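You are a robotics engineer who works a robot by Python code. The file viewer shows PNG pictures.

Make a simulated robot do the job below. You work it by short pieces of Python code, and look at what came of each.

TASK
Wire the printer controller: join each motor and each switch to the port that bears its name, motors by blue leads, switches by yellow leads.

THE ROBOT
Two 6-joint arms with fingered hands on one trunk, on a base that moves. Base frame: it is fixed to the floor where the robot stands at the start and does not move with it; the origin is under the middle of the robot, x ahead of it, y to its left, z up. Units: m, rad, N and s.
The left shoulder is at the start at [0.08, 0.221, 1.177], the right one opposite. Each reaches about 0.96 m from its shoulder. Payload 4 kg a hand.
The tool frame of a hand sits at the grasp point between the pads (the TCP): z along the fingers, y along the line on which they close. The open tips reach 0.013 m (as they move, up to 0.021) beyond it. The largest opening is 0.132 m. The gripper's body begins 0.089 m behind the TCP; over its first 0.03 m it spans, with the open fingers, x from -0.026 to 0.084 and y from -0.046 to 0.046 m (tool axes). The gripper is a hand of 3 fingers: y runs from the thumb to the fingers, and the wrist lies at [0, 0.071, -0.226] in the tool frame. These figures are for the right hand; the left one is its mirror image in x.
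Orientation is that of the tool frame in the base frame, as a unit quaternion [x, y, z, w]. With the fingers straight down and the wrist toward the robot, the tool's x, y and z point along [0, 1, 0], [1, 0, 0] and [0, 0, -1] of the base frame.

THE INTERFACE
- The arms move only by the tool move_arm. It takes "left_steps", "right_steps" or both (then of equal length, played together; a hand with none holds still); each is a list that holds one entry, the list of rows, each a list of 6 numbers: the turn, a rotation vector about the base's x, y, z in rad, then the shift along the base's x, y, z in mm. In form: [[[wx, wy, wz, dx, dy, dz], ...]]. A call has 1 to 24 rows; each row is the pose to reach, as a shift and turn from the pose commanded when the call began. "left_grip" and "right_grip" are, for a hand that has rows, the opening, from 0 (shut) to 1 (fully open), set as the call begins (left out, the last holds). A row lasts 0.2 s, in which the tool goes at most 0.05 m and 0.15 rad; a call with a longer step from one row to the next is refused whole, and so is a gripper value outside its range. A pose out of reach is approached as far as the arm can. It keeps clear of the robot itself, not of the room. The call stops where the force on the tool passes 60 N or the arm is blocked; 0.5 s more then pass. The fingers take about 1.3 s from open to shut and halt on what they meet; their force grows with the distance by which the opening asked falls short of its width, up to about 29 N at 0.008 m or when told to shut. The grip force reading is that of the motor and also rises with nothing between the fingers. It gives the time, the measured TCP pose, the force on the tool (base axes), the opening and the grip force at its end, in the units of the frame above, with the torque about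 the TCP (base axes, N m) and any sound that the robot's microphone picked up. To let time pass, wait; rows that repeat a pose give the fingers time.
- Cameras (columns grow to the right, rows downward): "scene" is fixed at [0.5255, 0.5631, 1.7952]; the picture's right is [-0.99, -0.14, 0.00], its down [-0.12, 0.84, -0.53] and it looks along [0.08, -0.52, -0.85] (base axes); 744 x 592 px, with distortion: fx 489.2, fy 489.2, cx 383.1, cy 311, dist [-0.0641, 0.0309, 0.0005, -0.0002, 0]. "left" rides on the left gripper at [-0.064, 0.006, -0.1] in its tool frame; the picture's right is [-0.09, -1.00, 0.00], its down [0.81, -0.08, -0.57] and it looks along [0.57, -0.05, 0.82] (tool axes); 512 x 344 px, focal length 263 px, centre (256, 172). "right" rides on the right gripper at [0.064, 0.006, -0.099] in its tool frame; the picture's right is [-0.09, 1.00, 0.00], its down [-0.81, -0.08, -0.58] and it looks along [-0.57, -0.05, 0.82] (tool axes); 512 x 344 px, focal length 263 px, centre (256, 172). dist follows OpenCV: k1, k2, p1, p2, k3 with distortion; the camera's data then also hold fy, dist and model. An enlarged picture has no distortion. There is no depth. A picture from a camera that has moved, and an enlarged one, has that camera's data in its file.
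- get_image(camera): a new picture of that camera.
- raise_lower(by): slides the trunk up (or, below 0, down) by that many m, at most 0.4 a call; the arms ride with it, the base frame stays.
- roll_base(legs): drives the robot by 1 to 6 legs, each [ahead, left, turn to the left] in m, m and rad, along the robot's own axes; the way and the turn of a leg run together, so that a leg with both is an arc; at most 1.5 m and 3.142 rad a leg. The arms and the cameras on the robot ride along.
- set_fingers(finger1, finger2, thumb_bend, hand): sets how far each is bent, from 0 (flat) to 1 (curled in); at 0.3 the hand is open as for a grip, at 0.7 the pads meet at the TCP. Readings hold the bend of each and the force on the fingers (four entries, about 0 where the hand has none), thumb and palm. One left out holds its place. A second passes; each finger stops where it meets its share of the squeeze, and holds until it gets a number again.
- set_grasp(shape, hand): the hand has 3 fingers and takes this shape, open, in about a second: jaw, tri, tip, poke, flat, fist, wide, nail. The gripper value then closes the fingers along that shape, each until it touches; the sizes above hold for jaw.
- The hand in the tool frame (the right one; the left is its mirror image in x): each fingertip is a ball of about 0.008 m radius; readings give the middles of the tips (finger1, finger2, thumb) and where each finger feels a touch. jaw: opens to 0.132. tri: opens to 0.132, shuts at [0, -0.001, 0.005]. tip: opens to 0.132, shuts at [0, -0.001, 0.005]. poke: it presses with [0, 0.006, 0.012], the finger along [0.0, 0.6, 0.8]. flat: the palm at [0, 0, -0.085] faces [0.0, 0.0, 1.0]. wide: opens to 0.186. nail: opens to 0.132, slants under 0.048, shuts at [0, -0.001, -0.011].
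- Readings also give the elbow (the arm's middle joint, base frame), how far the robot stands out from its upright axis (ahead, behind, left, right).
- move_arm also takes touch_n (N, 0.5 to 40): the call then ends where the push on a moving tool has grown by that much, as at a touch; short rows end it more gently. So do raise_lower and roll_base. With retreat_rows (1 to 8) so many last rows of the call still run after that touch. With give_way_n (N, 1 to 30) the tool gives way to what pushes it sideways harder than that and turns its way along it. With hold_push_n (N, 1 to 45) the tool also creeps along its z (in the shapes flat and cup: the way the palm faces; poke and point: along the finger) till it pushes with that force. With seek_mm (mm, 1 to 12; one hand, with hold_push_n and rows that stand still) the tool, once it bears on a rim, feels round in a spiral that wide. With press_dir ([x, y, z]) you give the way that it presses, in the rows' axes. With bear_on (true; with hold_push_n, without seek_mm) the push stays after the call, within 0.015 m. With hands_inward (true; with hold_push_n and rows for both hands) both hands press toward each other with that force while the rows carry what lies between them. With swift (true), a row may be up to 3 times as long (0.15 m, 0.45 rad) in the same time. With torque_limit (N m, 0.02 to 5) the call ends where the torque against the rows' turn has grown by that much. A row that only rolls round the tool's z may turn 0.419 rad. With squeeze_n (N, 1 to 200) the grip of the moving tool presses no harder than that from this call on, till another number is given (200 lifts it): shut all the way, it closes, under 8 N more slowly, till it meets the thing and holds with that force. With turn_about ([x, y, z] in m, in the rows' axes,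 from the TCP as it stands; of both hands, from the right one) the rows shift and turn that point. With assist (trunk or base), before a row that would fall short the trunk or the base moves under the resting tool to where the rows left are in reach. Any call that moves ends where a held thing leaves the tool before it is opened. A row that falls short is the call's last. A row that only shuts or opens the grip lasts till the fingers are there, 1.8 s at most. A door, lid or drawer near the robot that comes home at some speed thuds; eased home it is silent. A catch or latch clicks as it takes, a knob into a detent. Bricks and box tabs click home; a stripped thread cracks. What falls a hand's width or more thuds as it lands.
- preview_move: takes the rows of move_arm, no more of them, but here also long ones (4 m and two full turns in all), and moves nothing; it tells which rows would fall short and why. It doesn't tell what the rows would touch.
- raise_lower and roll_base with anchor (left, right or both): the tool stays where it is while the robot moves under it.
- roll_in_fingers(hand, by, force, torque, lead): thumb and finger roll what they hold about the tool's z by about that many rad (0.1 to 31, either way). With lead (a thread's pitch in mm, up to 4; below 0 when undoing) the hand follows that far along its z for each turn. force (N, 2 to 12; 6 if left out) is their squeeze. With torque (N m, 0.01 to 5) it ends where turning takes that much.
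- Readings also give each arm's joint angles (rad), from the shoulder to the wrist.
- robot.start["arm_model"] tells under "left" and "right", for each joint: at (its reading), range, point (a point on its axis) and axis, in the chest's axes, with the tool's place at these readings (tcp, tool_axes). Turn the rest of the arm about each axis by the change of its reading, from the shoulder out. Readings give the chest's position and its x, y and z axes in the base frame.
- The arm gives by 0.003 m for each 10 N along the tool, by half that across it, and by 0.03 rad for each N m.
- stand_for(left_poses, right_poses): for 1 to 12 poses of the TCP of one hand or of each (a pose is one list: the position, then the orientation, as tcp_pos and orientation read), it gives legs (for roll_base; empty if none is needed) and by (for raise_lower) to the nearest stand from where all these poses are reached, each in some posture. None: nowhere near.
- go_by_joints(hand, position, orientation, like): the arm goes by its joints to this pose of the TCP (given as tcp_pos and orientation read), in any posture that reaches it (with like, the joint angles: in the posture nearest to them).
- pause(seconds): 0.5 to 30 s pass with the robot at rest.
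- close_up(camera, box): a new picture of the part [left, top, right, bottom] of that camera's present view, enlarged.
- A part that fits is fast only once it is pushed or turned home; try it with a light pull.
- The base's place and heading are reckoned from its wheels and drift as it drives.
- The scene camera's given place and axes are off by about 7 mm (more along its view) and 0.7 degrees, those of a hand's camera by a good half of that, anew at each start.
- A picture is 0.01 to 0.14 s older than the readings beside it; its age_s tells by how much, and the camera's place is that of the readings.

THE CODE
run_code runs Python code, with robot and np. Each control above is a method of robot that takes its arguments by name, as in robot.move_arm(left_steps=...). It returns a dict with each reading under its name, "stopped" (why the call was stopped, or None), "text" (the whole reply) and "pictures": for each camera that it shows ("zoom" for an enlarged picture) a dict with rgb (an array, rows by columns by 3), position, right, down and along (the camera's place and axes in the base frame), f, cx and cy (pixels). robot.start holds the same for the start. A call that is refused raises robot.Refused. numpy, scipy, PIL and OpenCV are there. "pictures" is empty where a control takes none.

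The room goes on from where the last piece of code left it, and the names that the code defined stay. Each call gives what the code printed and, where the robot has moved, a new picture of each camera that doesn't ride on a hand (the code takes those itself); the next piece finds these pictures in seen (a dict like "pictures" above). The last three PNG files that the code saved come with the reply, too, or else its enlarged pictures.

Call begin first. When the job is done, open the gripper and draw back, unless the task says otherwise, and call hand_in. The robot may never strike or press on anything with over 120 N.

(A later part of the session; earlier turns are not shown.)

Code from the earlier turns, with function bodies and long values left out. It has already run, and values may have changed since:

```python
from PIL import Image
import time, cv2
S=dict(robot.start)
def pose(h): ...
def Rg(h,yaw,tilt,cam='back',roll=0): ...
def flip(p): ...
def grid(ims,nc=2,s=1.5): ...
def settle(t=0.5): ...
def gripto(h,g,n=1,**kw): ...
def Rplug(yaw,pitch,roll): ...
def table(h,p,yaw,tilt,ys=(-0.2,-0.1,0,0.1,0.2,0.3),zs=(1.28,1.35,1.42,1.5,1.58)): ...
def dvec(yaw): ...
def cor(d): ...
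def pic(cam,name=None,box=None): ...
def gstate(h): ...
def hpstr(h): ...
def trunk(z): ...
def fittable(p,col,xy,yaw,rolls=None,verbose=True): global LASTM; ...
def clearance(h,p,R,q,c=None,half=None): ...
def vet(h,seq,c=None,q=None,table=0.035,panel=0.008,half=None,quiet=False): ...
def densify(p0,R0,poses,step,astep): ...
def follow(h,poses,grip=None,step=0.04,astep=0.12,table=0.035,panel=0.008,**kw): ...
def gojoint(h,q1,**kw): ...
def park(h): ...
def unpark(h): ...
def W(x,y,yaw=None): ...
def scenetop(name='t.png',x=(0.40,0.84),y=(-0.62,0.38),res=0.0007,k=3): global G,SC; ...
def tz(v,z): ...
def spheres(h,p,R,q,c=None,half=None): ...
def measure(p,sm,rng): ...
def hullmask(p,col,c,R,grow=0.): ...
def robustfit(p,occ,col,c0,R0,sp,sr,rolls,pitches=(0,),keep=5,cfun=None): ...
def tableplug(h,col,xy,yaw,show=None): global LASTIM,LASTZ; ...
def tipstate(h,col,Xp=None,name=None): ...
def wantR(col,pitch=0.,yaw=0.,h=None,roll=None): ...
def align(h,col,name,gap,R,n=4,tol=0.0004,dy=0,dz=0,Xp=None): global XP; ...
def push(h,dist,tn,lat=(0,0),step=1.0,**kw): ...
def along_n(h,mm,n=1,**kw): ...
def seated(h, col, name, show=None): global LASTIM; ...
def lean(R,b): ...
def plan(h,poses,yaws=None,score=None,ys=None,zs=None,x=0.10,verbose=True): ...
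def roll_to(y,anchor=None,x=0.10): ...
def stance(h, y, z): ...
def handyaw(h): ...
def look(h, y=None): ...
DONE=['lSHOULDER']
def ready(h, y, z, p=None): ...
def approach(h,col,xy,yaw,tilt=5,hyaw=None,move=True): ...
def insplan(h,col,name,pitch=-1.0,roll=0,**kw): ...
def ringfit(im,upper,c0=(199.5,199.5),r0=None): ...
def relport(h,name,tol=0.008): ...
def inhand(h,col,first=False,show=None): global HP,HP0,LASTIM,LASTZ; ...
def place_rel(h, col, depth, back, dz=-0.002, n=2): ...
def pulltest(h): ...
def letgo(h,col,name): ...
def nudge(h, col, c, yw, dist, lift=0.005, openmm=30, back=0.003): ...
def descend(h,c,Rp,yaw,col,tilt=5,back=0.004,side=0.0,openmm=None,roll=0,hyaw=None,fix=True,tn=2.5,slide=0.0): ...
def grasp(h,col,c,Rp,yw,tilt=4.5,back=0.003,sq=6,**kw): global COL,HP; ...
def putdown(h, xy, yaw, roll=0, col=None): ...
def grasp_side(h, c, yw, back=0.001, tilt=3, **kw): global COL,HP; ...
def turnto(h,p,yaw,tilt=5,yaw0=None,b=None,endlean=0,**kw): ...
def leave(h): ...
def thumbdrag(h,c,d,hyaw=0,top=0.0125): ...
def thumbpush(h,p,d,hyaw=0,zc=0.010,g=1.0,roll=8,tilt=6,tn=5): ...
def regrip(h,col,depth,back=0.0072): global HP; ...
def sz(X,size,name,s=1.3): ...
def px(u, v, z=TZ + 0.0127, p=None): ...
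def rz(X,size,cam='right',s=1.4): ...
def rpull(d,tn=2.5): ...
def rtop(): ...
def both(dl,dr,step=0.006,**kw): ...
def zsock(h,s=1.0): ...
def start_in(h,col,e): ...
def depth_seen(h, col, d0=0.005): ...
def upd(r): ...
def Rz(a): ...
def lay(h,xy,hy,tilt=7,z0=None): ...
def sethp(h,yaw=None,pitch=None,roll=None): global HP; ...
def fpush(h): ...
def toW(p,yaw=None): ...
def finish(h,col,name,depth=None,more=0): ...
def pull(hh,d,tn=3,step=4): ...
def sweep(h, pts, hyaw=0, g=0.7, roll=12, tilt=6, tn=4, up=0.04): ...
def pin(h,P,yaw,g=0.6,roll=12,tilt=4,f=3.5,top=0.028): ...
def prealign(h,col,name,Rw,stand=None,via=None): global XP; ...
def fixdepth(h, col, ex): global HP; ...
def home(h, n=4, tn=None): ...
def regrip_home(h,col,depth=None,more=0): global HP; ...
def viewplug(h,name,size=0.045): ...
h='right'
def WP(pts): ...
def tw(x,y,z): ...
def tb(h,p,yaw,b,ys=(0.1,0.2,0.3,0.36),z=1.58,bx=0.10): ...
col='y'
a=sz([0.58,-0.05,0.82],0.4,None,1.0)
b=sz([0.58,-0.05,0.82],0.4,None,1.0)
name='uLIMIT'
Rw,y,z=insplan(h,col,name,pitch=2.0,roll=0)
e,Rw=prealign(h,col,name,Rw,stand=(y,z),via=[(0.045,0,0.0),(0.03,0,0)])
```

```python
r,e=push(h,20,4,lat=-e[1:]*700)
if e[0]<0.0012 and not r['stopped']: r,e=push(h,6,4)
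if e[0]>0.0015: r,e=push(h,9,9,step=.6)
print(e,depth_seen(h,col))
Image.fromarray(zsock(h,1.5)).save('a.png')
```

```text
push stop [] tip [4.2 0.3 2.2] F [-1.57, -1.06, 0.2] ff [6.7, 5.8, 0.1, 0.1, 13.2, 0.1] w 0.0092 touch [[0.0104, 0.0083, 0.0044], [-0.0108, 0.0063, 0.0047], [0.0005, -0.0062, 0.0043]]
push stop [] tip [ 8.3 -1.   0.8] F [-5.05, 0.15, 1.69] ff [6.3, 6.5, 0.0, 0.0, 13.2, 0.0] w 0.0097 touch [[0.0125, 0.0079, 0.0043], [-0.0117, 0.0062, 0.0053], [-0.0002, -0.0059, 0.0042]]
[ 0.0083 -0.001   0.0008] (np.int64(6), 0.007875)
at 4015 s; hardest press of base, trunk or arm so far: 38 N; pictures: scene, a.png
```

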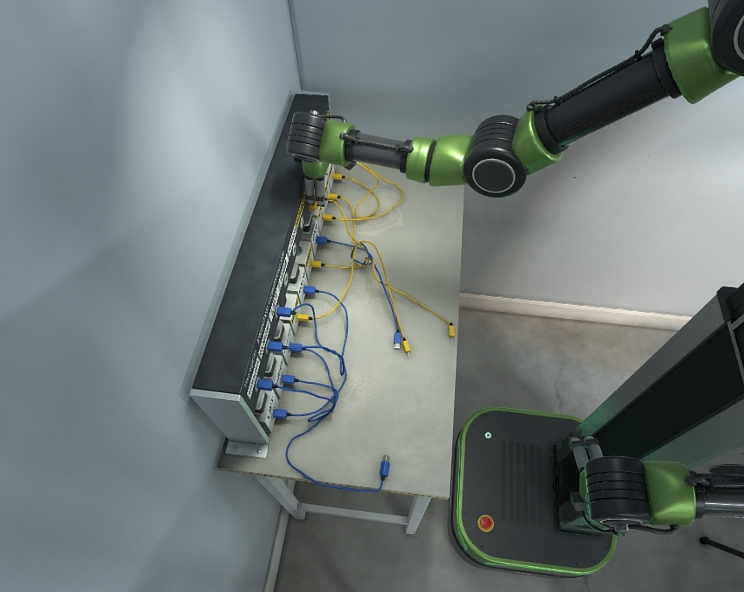

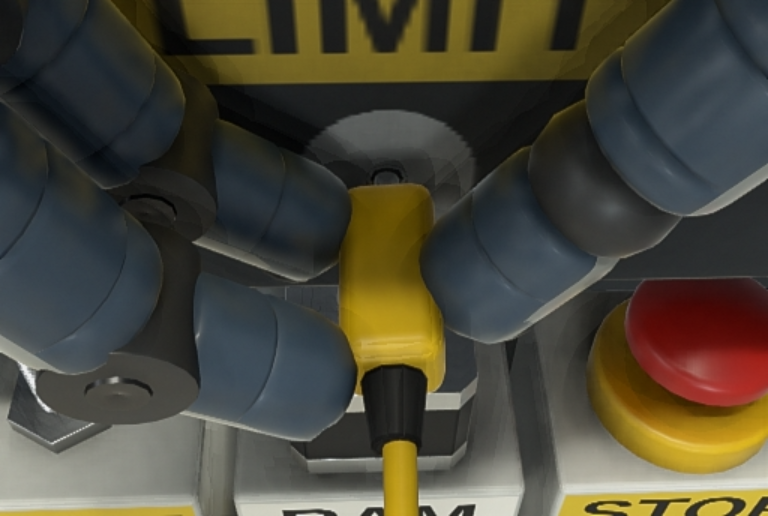

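```python
ok=finish(h,col,name,more=2);print(ok,DONE)
if ok:
    follow(h,[([0.70,-0.24,1.10],Rg(h,0,20)),([0.55,-0.33,1.08],Rg(h,0,22))],table=0.02,panel=0.0)
    scenetop('top.png',x=(0.40,0.84),y=(-0.32,0.30),res=0.0004)
    _=sz([0.66,-0.13,0.86],0.2,'b.png',1.5)
```

```text
depth after opening 6 0.008
t 4023.3 w 0.0081 ff [8.7, 10.2, 0.1, 0.0, 19.6, 0.0] tips [[0.0122, 0.0091, 0.005], [-0.0116, 0.0096, 0.0047], [0.0003, -0.0141, 0.0032]] touch [[0.0114, 0.0037, 0.0033], [-0.0103, 0.0043, 0.0051], [0.001, -0.0084, 0.0036]]
  SOUND (4028.5, 'heard: snap')
push full ['heard: snap'] tip [13.3  1.  -1. ] F [-16.48, -0.15, 2.13] ff [9.3, 11.2, 0.0, 0.1, 21.3, 0.0] w 0.0086 touch [[0.0113, 0.0036, 0.0037], [-0.0102, 0.0048, 0.0052], [0.0002, -0.0084, 0.0028]]
snap True (np.int64(6), 0.01375)
pull [-12.2, -8.6, -4.4, -2.3, -1.7, 2.3]
True ['lSHOULDER', 'lEMPTY', 'lAUGER', 'lLIFT', 'uLIFT', 'uSHOULDER', 'uELBOW', 'lELBOW', 'lHOME', 'lPROBE', 'lLIMIT', 'uEMPTY', 'lSTOP', 'uSTOP', 'lRAM', 'uLIMIT']
at 4042 s; hardest press of base, trunk or arm so far: 38 N; pictures: scene, a.png, top.png, b.png
```

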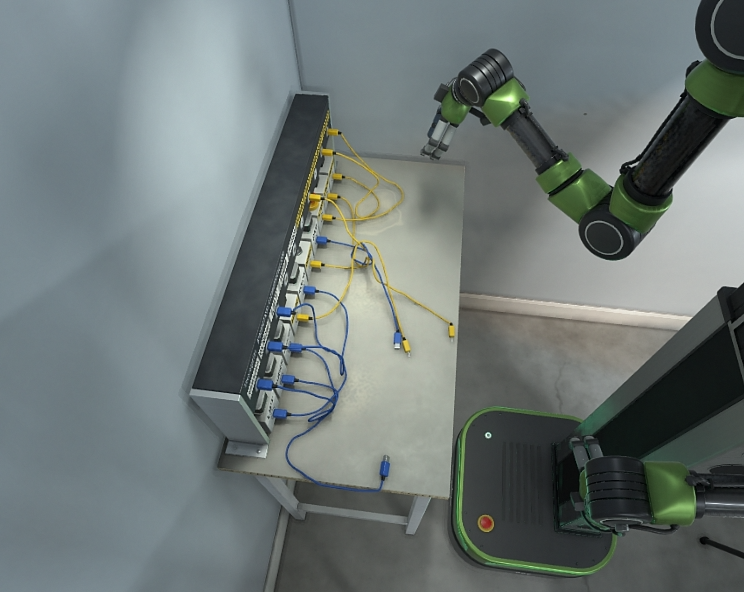

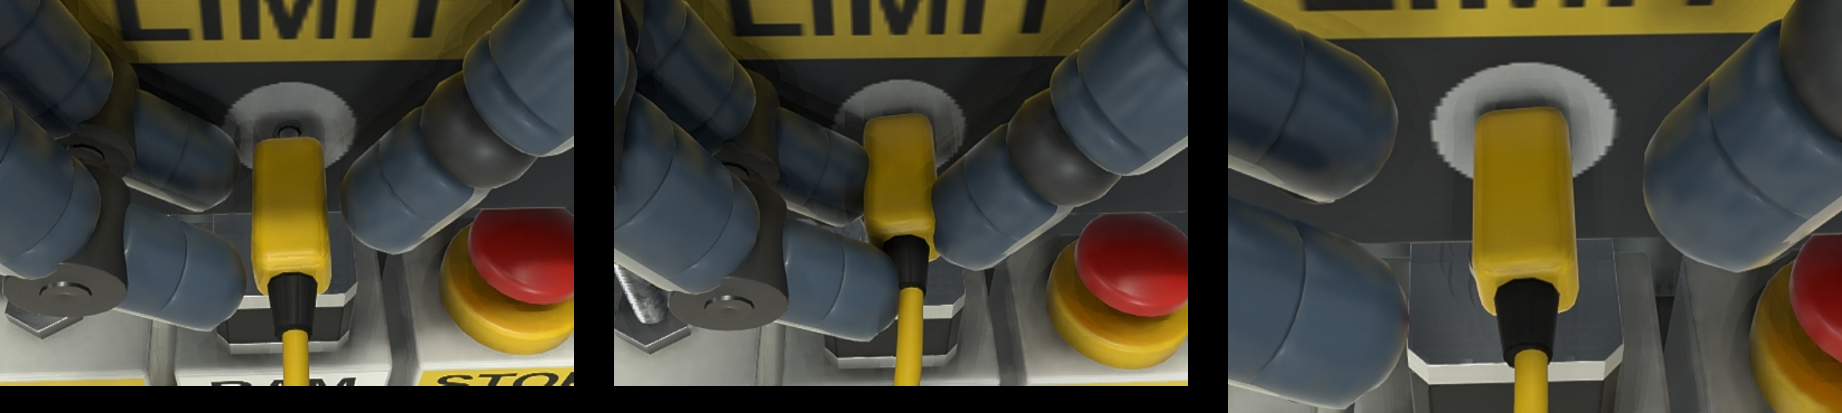

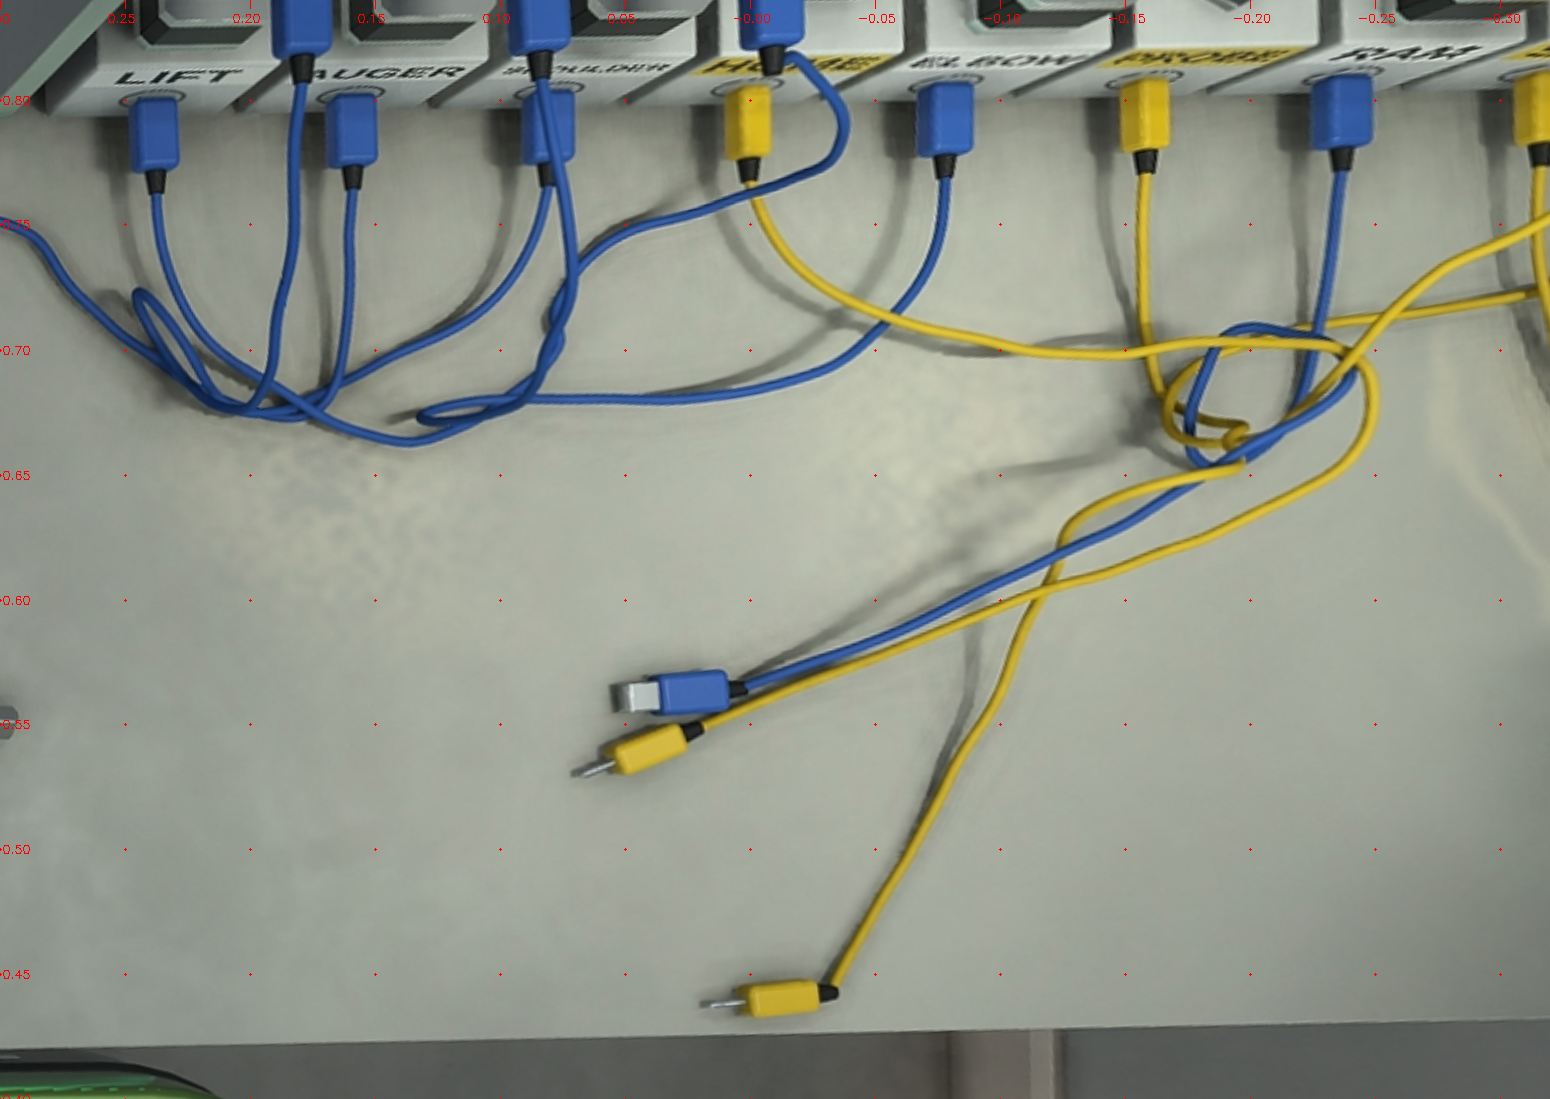

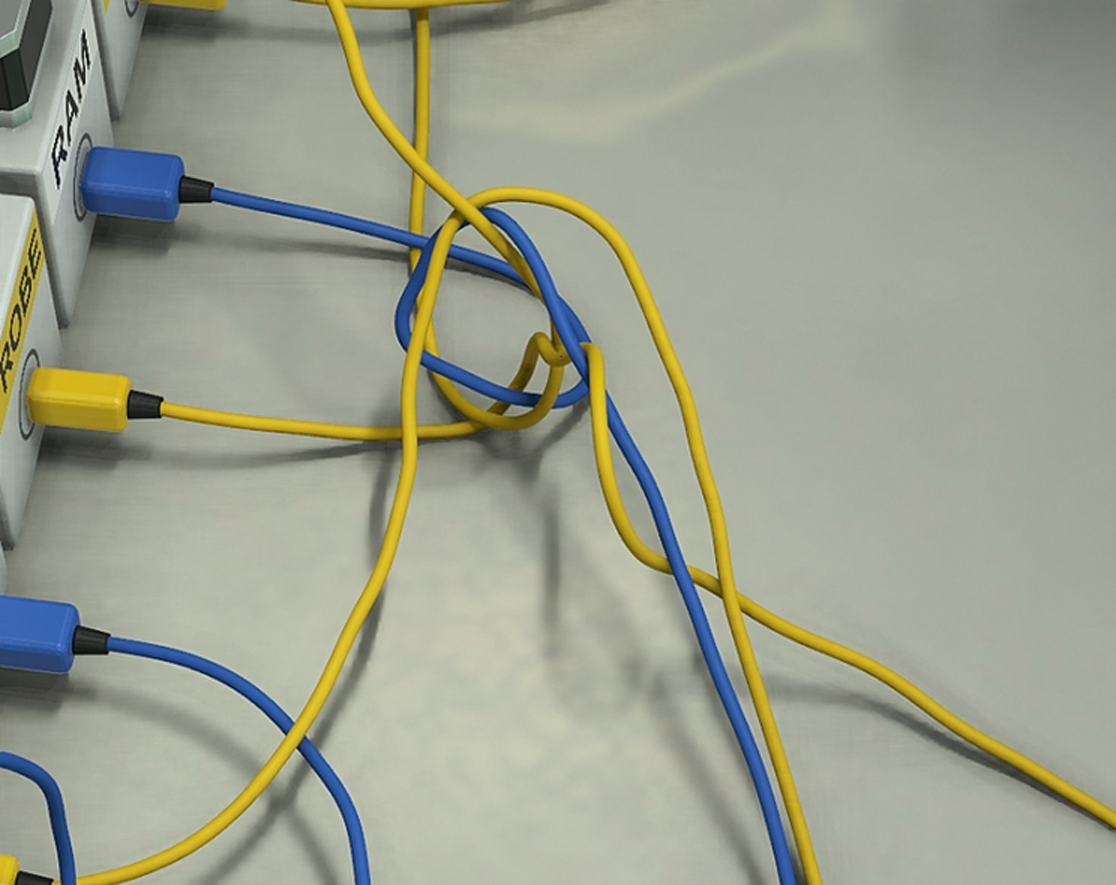

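```python
trunk(1.58)
turnto(h,tw(0.50,-0.22,0.94),-100,5,endlean=25);turnto(h,tw(0.50,-0.07,0.90),-180,6)
sweep(h,WP([(0.478,-0.022,0.0095),(0.48,-0.07,0.0095),(0.49,-0.13,0.0095),(0.50,-0.17,0.0095),(0.50,-0.163,0.013)]),hyaw=-180,g=0.6,roll=16,up=0.07)
follow(h,[(tw(0.547,0.03,0.91),Rg(h,-180,6,roll=16))])
sweep(h,WP([(0.546,0.068,0.0095),(0.548,0.053,0.0095),(0.572,0.042,0.0095),(0.588,0.03,0.0095),(0.586,0.035,0.013)]),hyaw=-180,g=0.6,roll=18,up=0.07)
turnto(h,tw(0.50,-0.28,0.96),-130,5,endlean=28)
scenetop('top.png',x=(0.40,0.74),y=(-0.28,0.2),res=0.0004)
```

```text
thumb [489.3 -27.4   9.1] [0.31, 0.14, 0.55] 
thumb [490.  -75.8   9.3] [0.1, -0.13, 0.12] 
thumb [ 504.  -135.1   10.2] [0.18, 0.28, 0.23] 
thumb [ 510.1 -174.8   10.2] [-0.28, 0.42, 0.85] 
thumb [ 511.8 -170.2   12.2] [0.21, 0.03, 0.21] 
thumb [557.9  62.2   9.3] [-0.24, 0.1, 0.23] 
thumb [557.6  47.4   8.7] [0.56, 0.18, 0.44] 
thumb [583.5  36.3   6.9] [-0.07, -0.19, 0.05] 
thumb [599.2  25.2  12.8] [-0.15, 0.35, -0.05] 
thumb [598.1  28.9  12.2] [0.26, -0.07, -0.15]
at 4105 s; hardest press of base, trunk or arm so far: 38 N; pictures: scene, top.png
```

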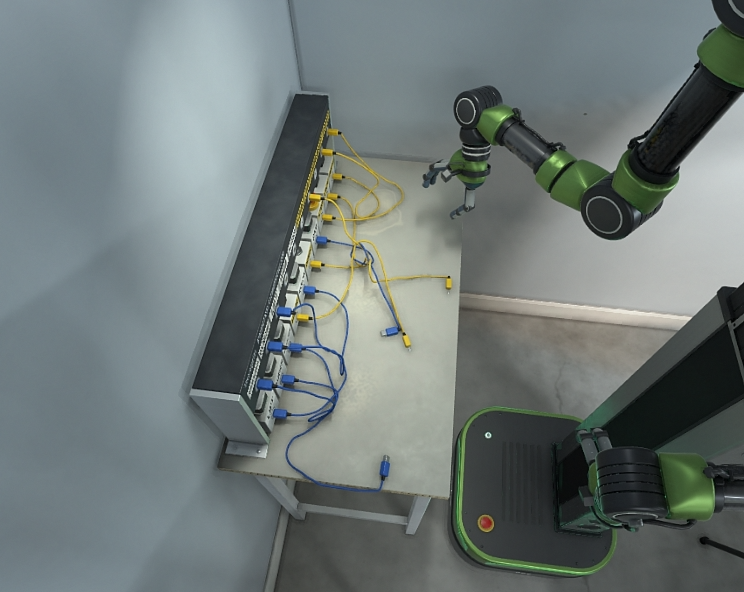

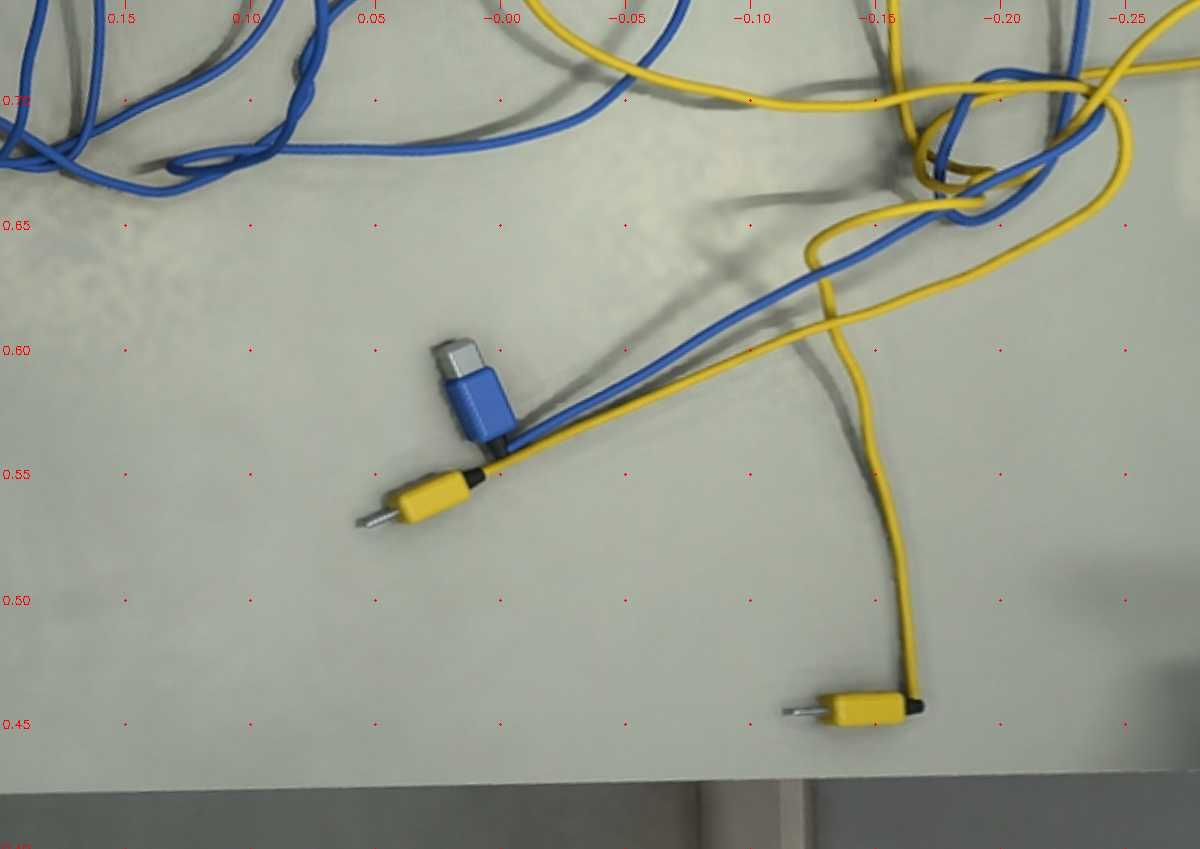

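```python
xy,yw=W(0.541,0.027,114)
for y_ in (105,114): table(h,np.r_[xy,0.815],y_,5,ys=(-0.1,0,0.05,0.1,0.16),zs=(1.5,1.54,1.58))
turnto(h,tw(0.52,-0.15,0.98),0,5,endlean=15)
print(S['robot x, y, heading'])
```

```text
right [0.552 0.021 0.815] 105 5   y: (-0.1, 0, 0.05, 0.1, 0.16)
1.5  0.60  0.31  0.14    -     - 
1.54  0.48  0.36  0.16    -     - 
1.58  0.33  0.34  0.19    -     - 
right [0.552 0.021 0.815] 114 5   y: (-0.1, 0, 0.05, 0.1, 0.16)
1.5  0.34  0.04    -     -     - 
1.54  0.40  0.05    -     -     - 
1.58  0.26  0.06    -     -     - 
[0.109, 0.1626, 0.006]
at 4110 s; hardest press of base, trunk or arm so far: 38 N; pictures: scene
```

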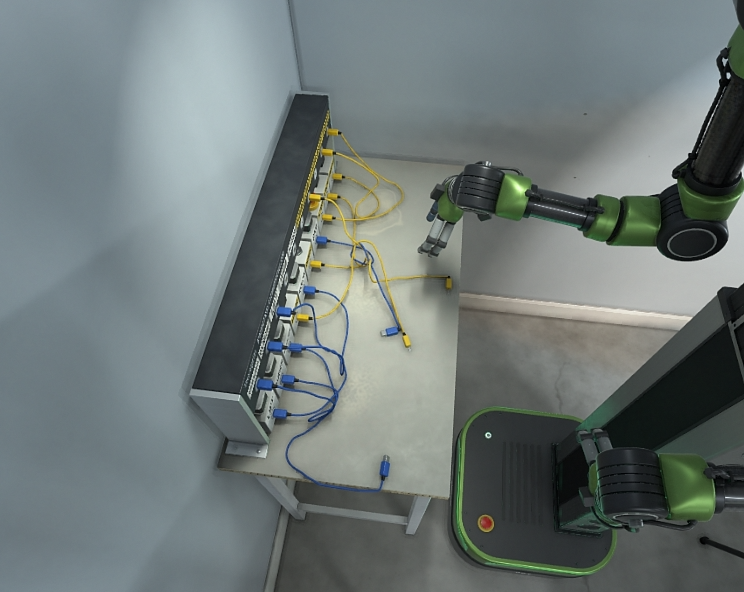

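```python
follow(h,[([0.56,-0.06,1.03],Rg(h,0,22))]);roll_to(0.05)
follow(h,[([0.64,-0.13,1.05],Rg(h,0,28))],grip=1.0);look(h);gripto(h,0.36)
follow(h,[([0.54,-0.08,0.98],Rg(h,30,12))]);roll_to(-0.08,h);trunk(1.54)
xy,yw=W(0.541,0.027,114)
turnto(h,np.r_[xy,0.90],yw,5)
follow(h,[(np.r_[xy,0.855]-0.003*dvec(yw),Rg(h,yw,5))],table=0.02,panel=0.003);settle()
c,Rp,yw=tableplug(h,'y',xy,yw)
Image.fromarray(grid([cv2.resize(flip(pic(h))['rgb'],None,fx=1.5,fy=1.5),LASTIM],2,1)).save('a.png')
```

```text
loc 4 ports; d [-0.0017  0.0012 -0.0003 -0.0005 -0.0001 -0.0001 -0.0001] med res mm 0.008
table fit q 0.67 out 0.000 [0.5552 0.0241 0.8089] yaw,pitch(down),roll [113.9   0.6   5.6]
at 4129 s; hardest press of base, trunk or arm so far: 38 N; pictures: scene, a.png
```

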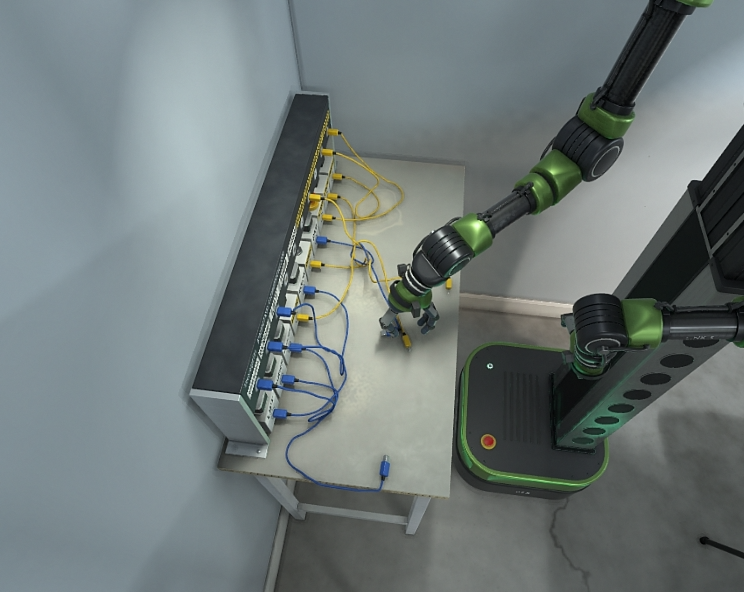

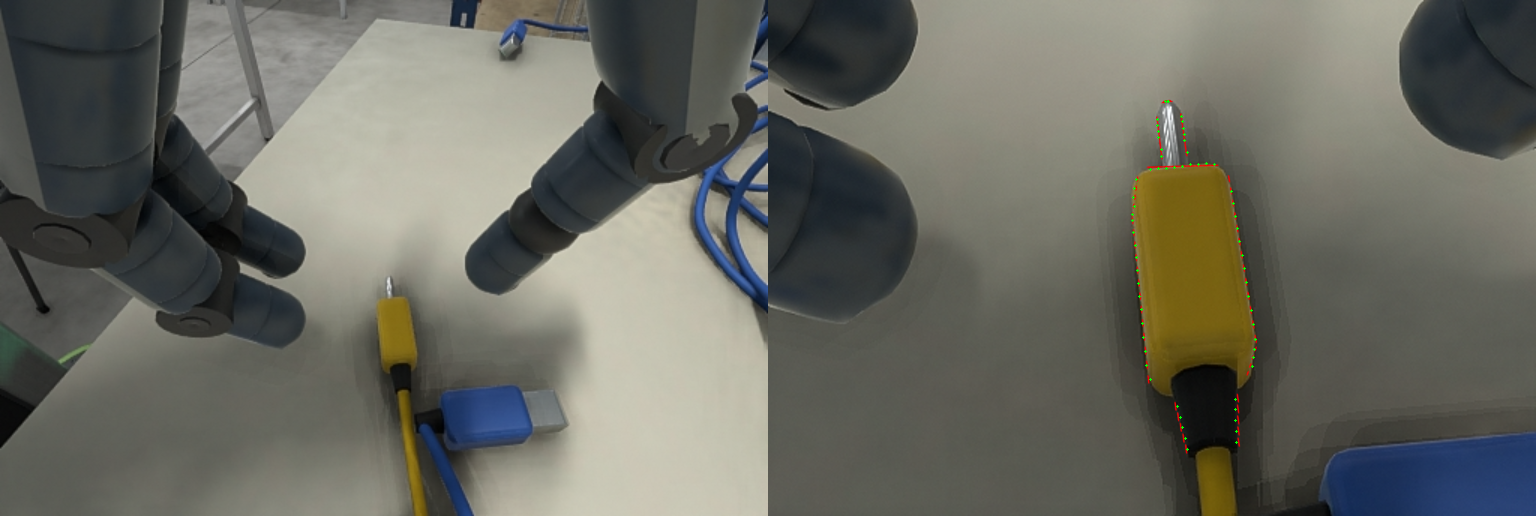

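```python
col='y'
grasp(h,'y',c,Rplug(np.radians(yw),0,0),yw,back=0.003,tilt=4.5)
gripto(h,0.0,squeeze_n=9)
turnto(h,tw(0.535,0.0,0.92),95,5,table=0.012,step=0.01,astep=0.08)
stance(h,0.06,1.58)
turnto(h,tw(0.56,-0.07,1.02),45,5,table=0.012,step=0.01,astep=0.08,endlean=8);settle();print(S[h+'_mean force'])
turnto(h,tw(0.68,-0.14,1.02),0,8,table=0.012,step=0.01,astep=0.08);settle();print(S[h+'_mean force'])
inhand(h,col)
name='uHOME';Rw,y,z=insplan(h,col,name,pitch=1.8,roll=0)
_=sz([0.62,-0.10,0.86],0.42,'b.png')
```

```text
down: err [1.2 0. ] z-TZ 12.9 F [-0.67, -0.34, 0.95] [1.1, 0.1, 0.1, 0.0, 0.0, 0.1] touched
t 4146.6 w 0.0087 ff [2.0, 2.2, 0.0, 0.0, 4.2, 0.1] tips [[0.0113, 0.0129, 0.0048], [-0.012, 0.0123, 0.0049], [-0.0002, -0.0143, 0.0034]] touch [[0.0074, 0.0071, 0.0052], [-0.011, 0.0064, 0.0054], [-0.0011, -0.0076, 0.0041]]
q 0.71 out 0.000 in hand: fwd,left,up [ 2.6 -1.1 -5.9] yaw -4.5 pitch(down) 4.5 roll -1.5
[-0.09, 0.14, -0.32]
[0.0, -0.24, -0.07]
q 0.78 out 0.001 in hand: fwd,left,up [ 2.6 -1.2 -6.3] yaw -6.3 pitch(down) 2.3 roll -8.1
stance y 0.06 z 1.58 margin 0.39 [-0.13  0.68  0.    0.69 -0.72 -1.37 -1.39]
{'e': np.float64(0.0001), 'm': np.float64(0.39), 'wrist': np.float64(0.0013), 'wz': np.float64(1.208), 'palm': np.float64(0.0036), 'q': array([-0.13,  0.68,  0.  ,  0.69, -0.72, -1.37, -1.39])}
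at 4165 s; hardest press of base, trunk or arm so far: 38 N; pictures: scene, a.png, b.png
```

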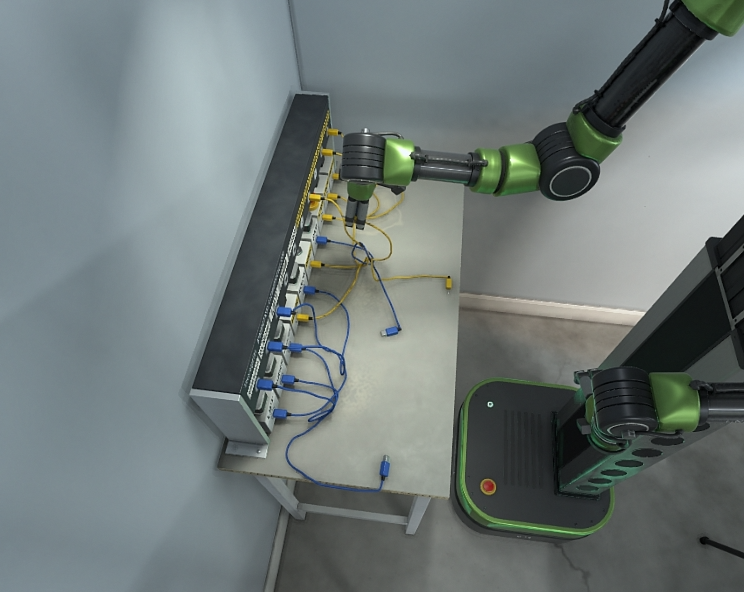

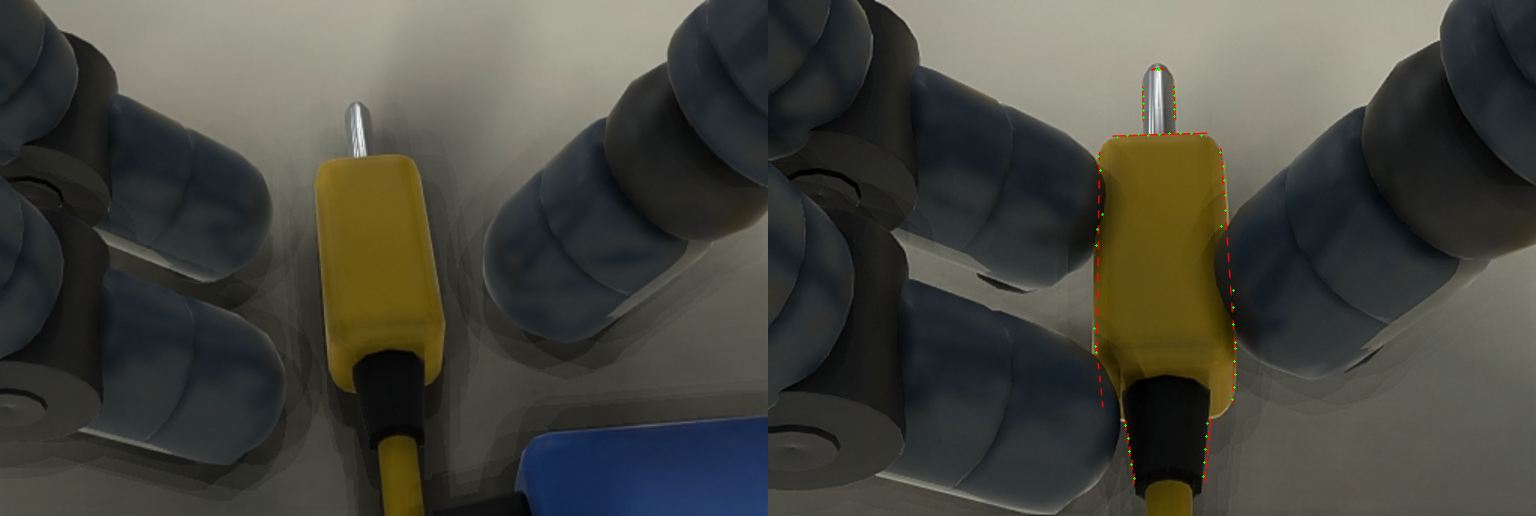

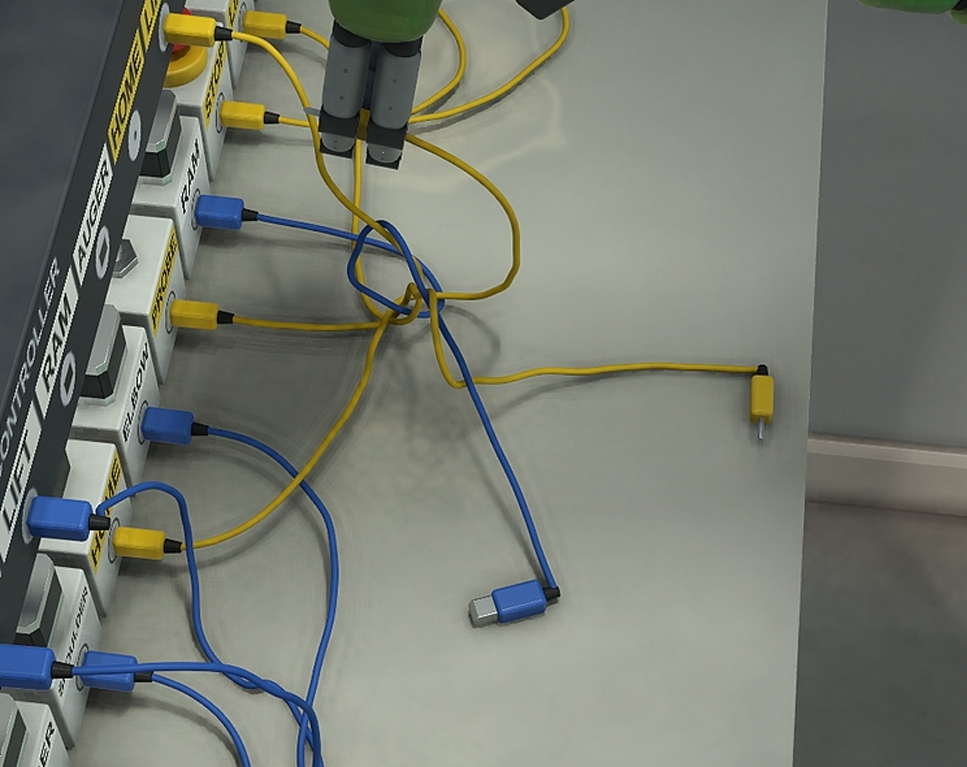

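```python
Rw,y,z=insplan(h,col,name,pitch=2.0,roll=0,ys=[0.16])
e,Rw=prealign(h,col,name,Rw,stand=(y,z),via=[(0.055,0,0.005),(0.03,0,0)])
print(S[h+'_mean force'])
Image.fromarray(grid([cv2.resize(flip(pic(h))['rgb'],None,fx=1.5,fy=1.5),zsock(h,1.5)],2,1)).save('a.png')
```

```text
stance y 0.16 z 1.58 margin 0.44 [ 0.03  0.65  0.    0.74 -0.72 -1.28 -1.53]
{'e': np.float64(0.0), 'm': np.float64(0.44), 'wrist': np.float64(0.0071), 'wz': np.float64(1.208), 'palm': np.float64(0.0041), 'q': array([ 0.03,  0.65,  0.  ,  0.74, -0.72, -1.28, -1.53])}
loc 2 ports; d [ 0.0045 -0.0018 -0.0035  0.0005  0.     -0.     -0.0001] med res mm 0.0
q 0.75 out 0.003 in hand: fwd,left,up [ 2.9 -1.2 -6.4] yaw -6.9 pitch(down) 2.8 roll -8.5
q 0.77 out 0.002 in hand: fwd,left,up [ 3.1 -1.2 -6.2] yaw -6.8 pitch(down) 3.3 roll -6.3
  seen [ 1.5 -2.1  1.6] tip rel [-15.9   2.   -2.9] ypr [-0.1 -1.3 -6.1]
  seen [ 1.4 -3.2  2.5] tip rel [-12.2   0.1   0.9] ypr [ 0.1 -2.  -8. ]
q 0.74 out 0.001 in hand: fwd,left,up [ 3.1 -1.3 -6.2] yaw -6.9 pitch(down) 3.6 roll -6.4
  seen [ 1.4 -3.2  2.5] tip rel [-12.1   0.1   0.8] ypr [-0.  -1.7 -8.1]
  seen [ 1.4 -2.   1.5] tip rel [-10.8  -0.2  -1.5] ypr [-0.  -2.2 -7.9]
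  seen [ 1.4 -3.1  2.4] tip rel [-11.    0.5   0.6] ypr [-0.1 -2.1 -8. ]
[-0.15, 0.21, -0.1]
at 4179 s; hardest press of base, trunk or arm so far: 38 N; pictures: scene, a.png
```

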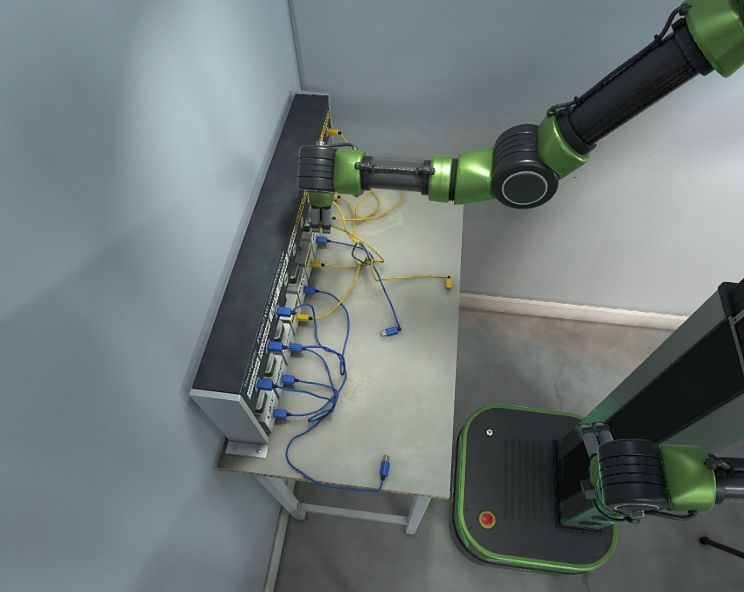

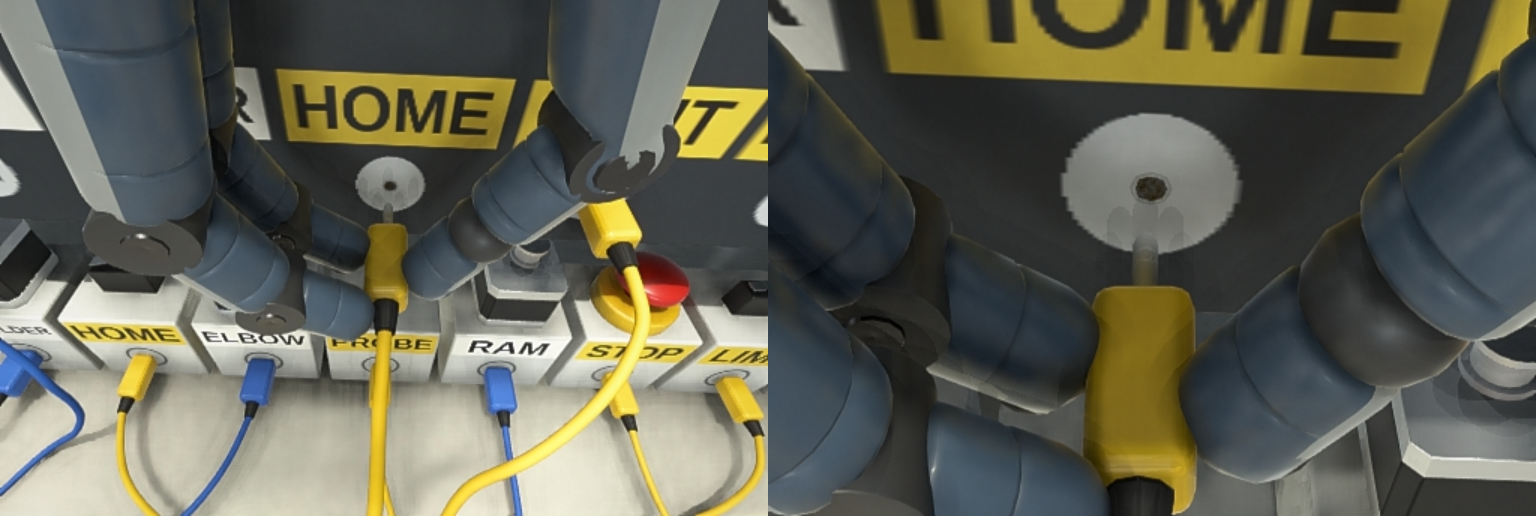

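```python
e=start_in(h,col,e)
print(e,depth_seen(h,col))
Image.fromarray(zsock(h,1.5)).save('a.png')
```

```text
push stop [] tip [ 5.9  1.5 -0.1] F [-1.42, 0.39, -0.63] ff [3.9, 3.1, 0.0, 0.0, 6.3, 0.1] w 0.0085 touch [[0.0083, 0.0085, 0.0058], [-0.0105, 0.0049, 0.0039], [-0.0015, -0.0059, 0.0034]]
push stop [] tip [11.3 -0.2 -1.3] F [-4.41, 0.57, 0.5] ff [6.1, 5.0, 0.0, 0.1, 9.3, 0.0] w 0.0085 touch [[0.0085, 0.008, 0.005], [-0.0112, 0.0058, 0.0055], [-0.0016, -0.0061, 0.0039]]
[ 0.0113 -0.0002 -0.0013] (np.int64(6), 0.008)
at 4189 s; hardest press of base, trunk or arm so far: 38 N; pictures: scene, a.png
```

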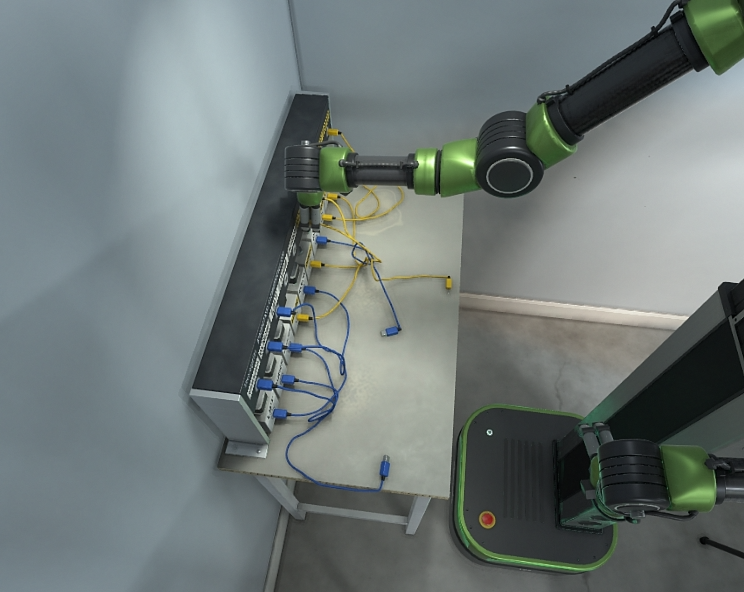

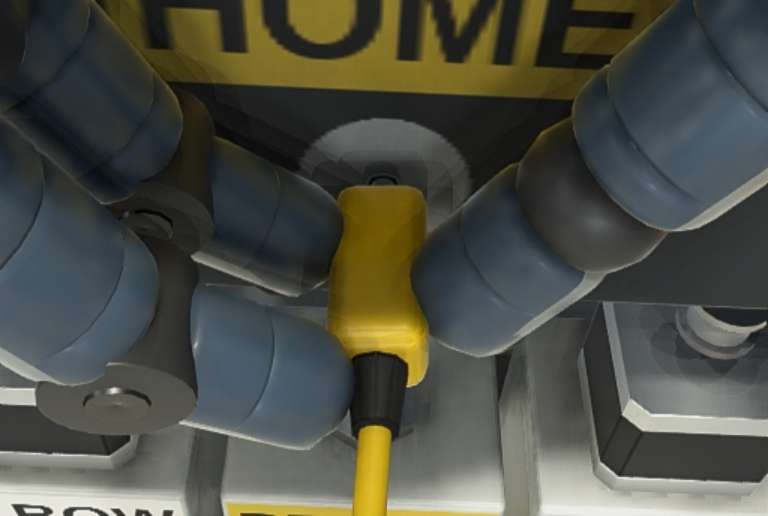

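```python
ok=finish(h,col,name,more=2);print(ok,DONE)
if ok:
    follow(h,[([0.70,-0.16,1.10],Rg(h,0,20)),([0.55,-0.30,1.08],Rg(h,0,22))],table=0.02,panel=0.0)
    scenetop('top.png',x=(0.40,0.84),y=(-0.32,0.30),res=0.0005)
    _=sz([0.67,-0.15,0.87],0.2,'b.png',1.5)
```

```text
depth after opening 6 0.008
t 4197.0 w 0.0078 ff [6.8, 9.9, 0.0, 0.1, 19.6, 0.1] tips [[0.0124, 0.012, 0.0047], [-0.0125, 0.0128, 0.005], [0.0001, -0.0108, 0.0029]] touch [[0.0104, 0.0055, 0.0034], [-0.0116, 0.0069, 0.0048], [-0.0012, -0.0052, 0.0043]]
  SOUND (4201.0, 'heard: snap')
push full ['heard: snap'] tip [14.2 -0.7 -2.7] F [-10.94, 0.21, -0.15] ff [8.0, 10.5, 0.0, 0.0, 20.2, 0.0] w 0.0083 touch [[0.0105, 0.0064, 0.0034], [-0.0109, 0.0067, 0.0047], [-0.0012, -0.0056, 0.0037]]
snap True (np.int64(6), 0.01325)
pull [-7.7, -2.9, -1.2, -0.5, 1.5]
True ['lSHOULDER', 'lEMPTY', 'lAUGER', 'lLIFT', 'uLIFT', 'uSHOULDER', 'uELBOW', 'lELBOW', 'lHOME', 'lPROBE', 'lLIMIT', 'uEMPTY', 'lSTOP', 'uSTOP', 'lRAM', 'uLIMIT', 'uHOME']
at 4214 s; hardest press of base, trunk or arm so far: 38 N; pictures: scene, a.png, top.png, b.png
```

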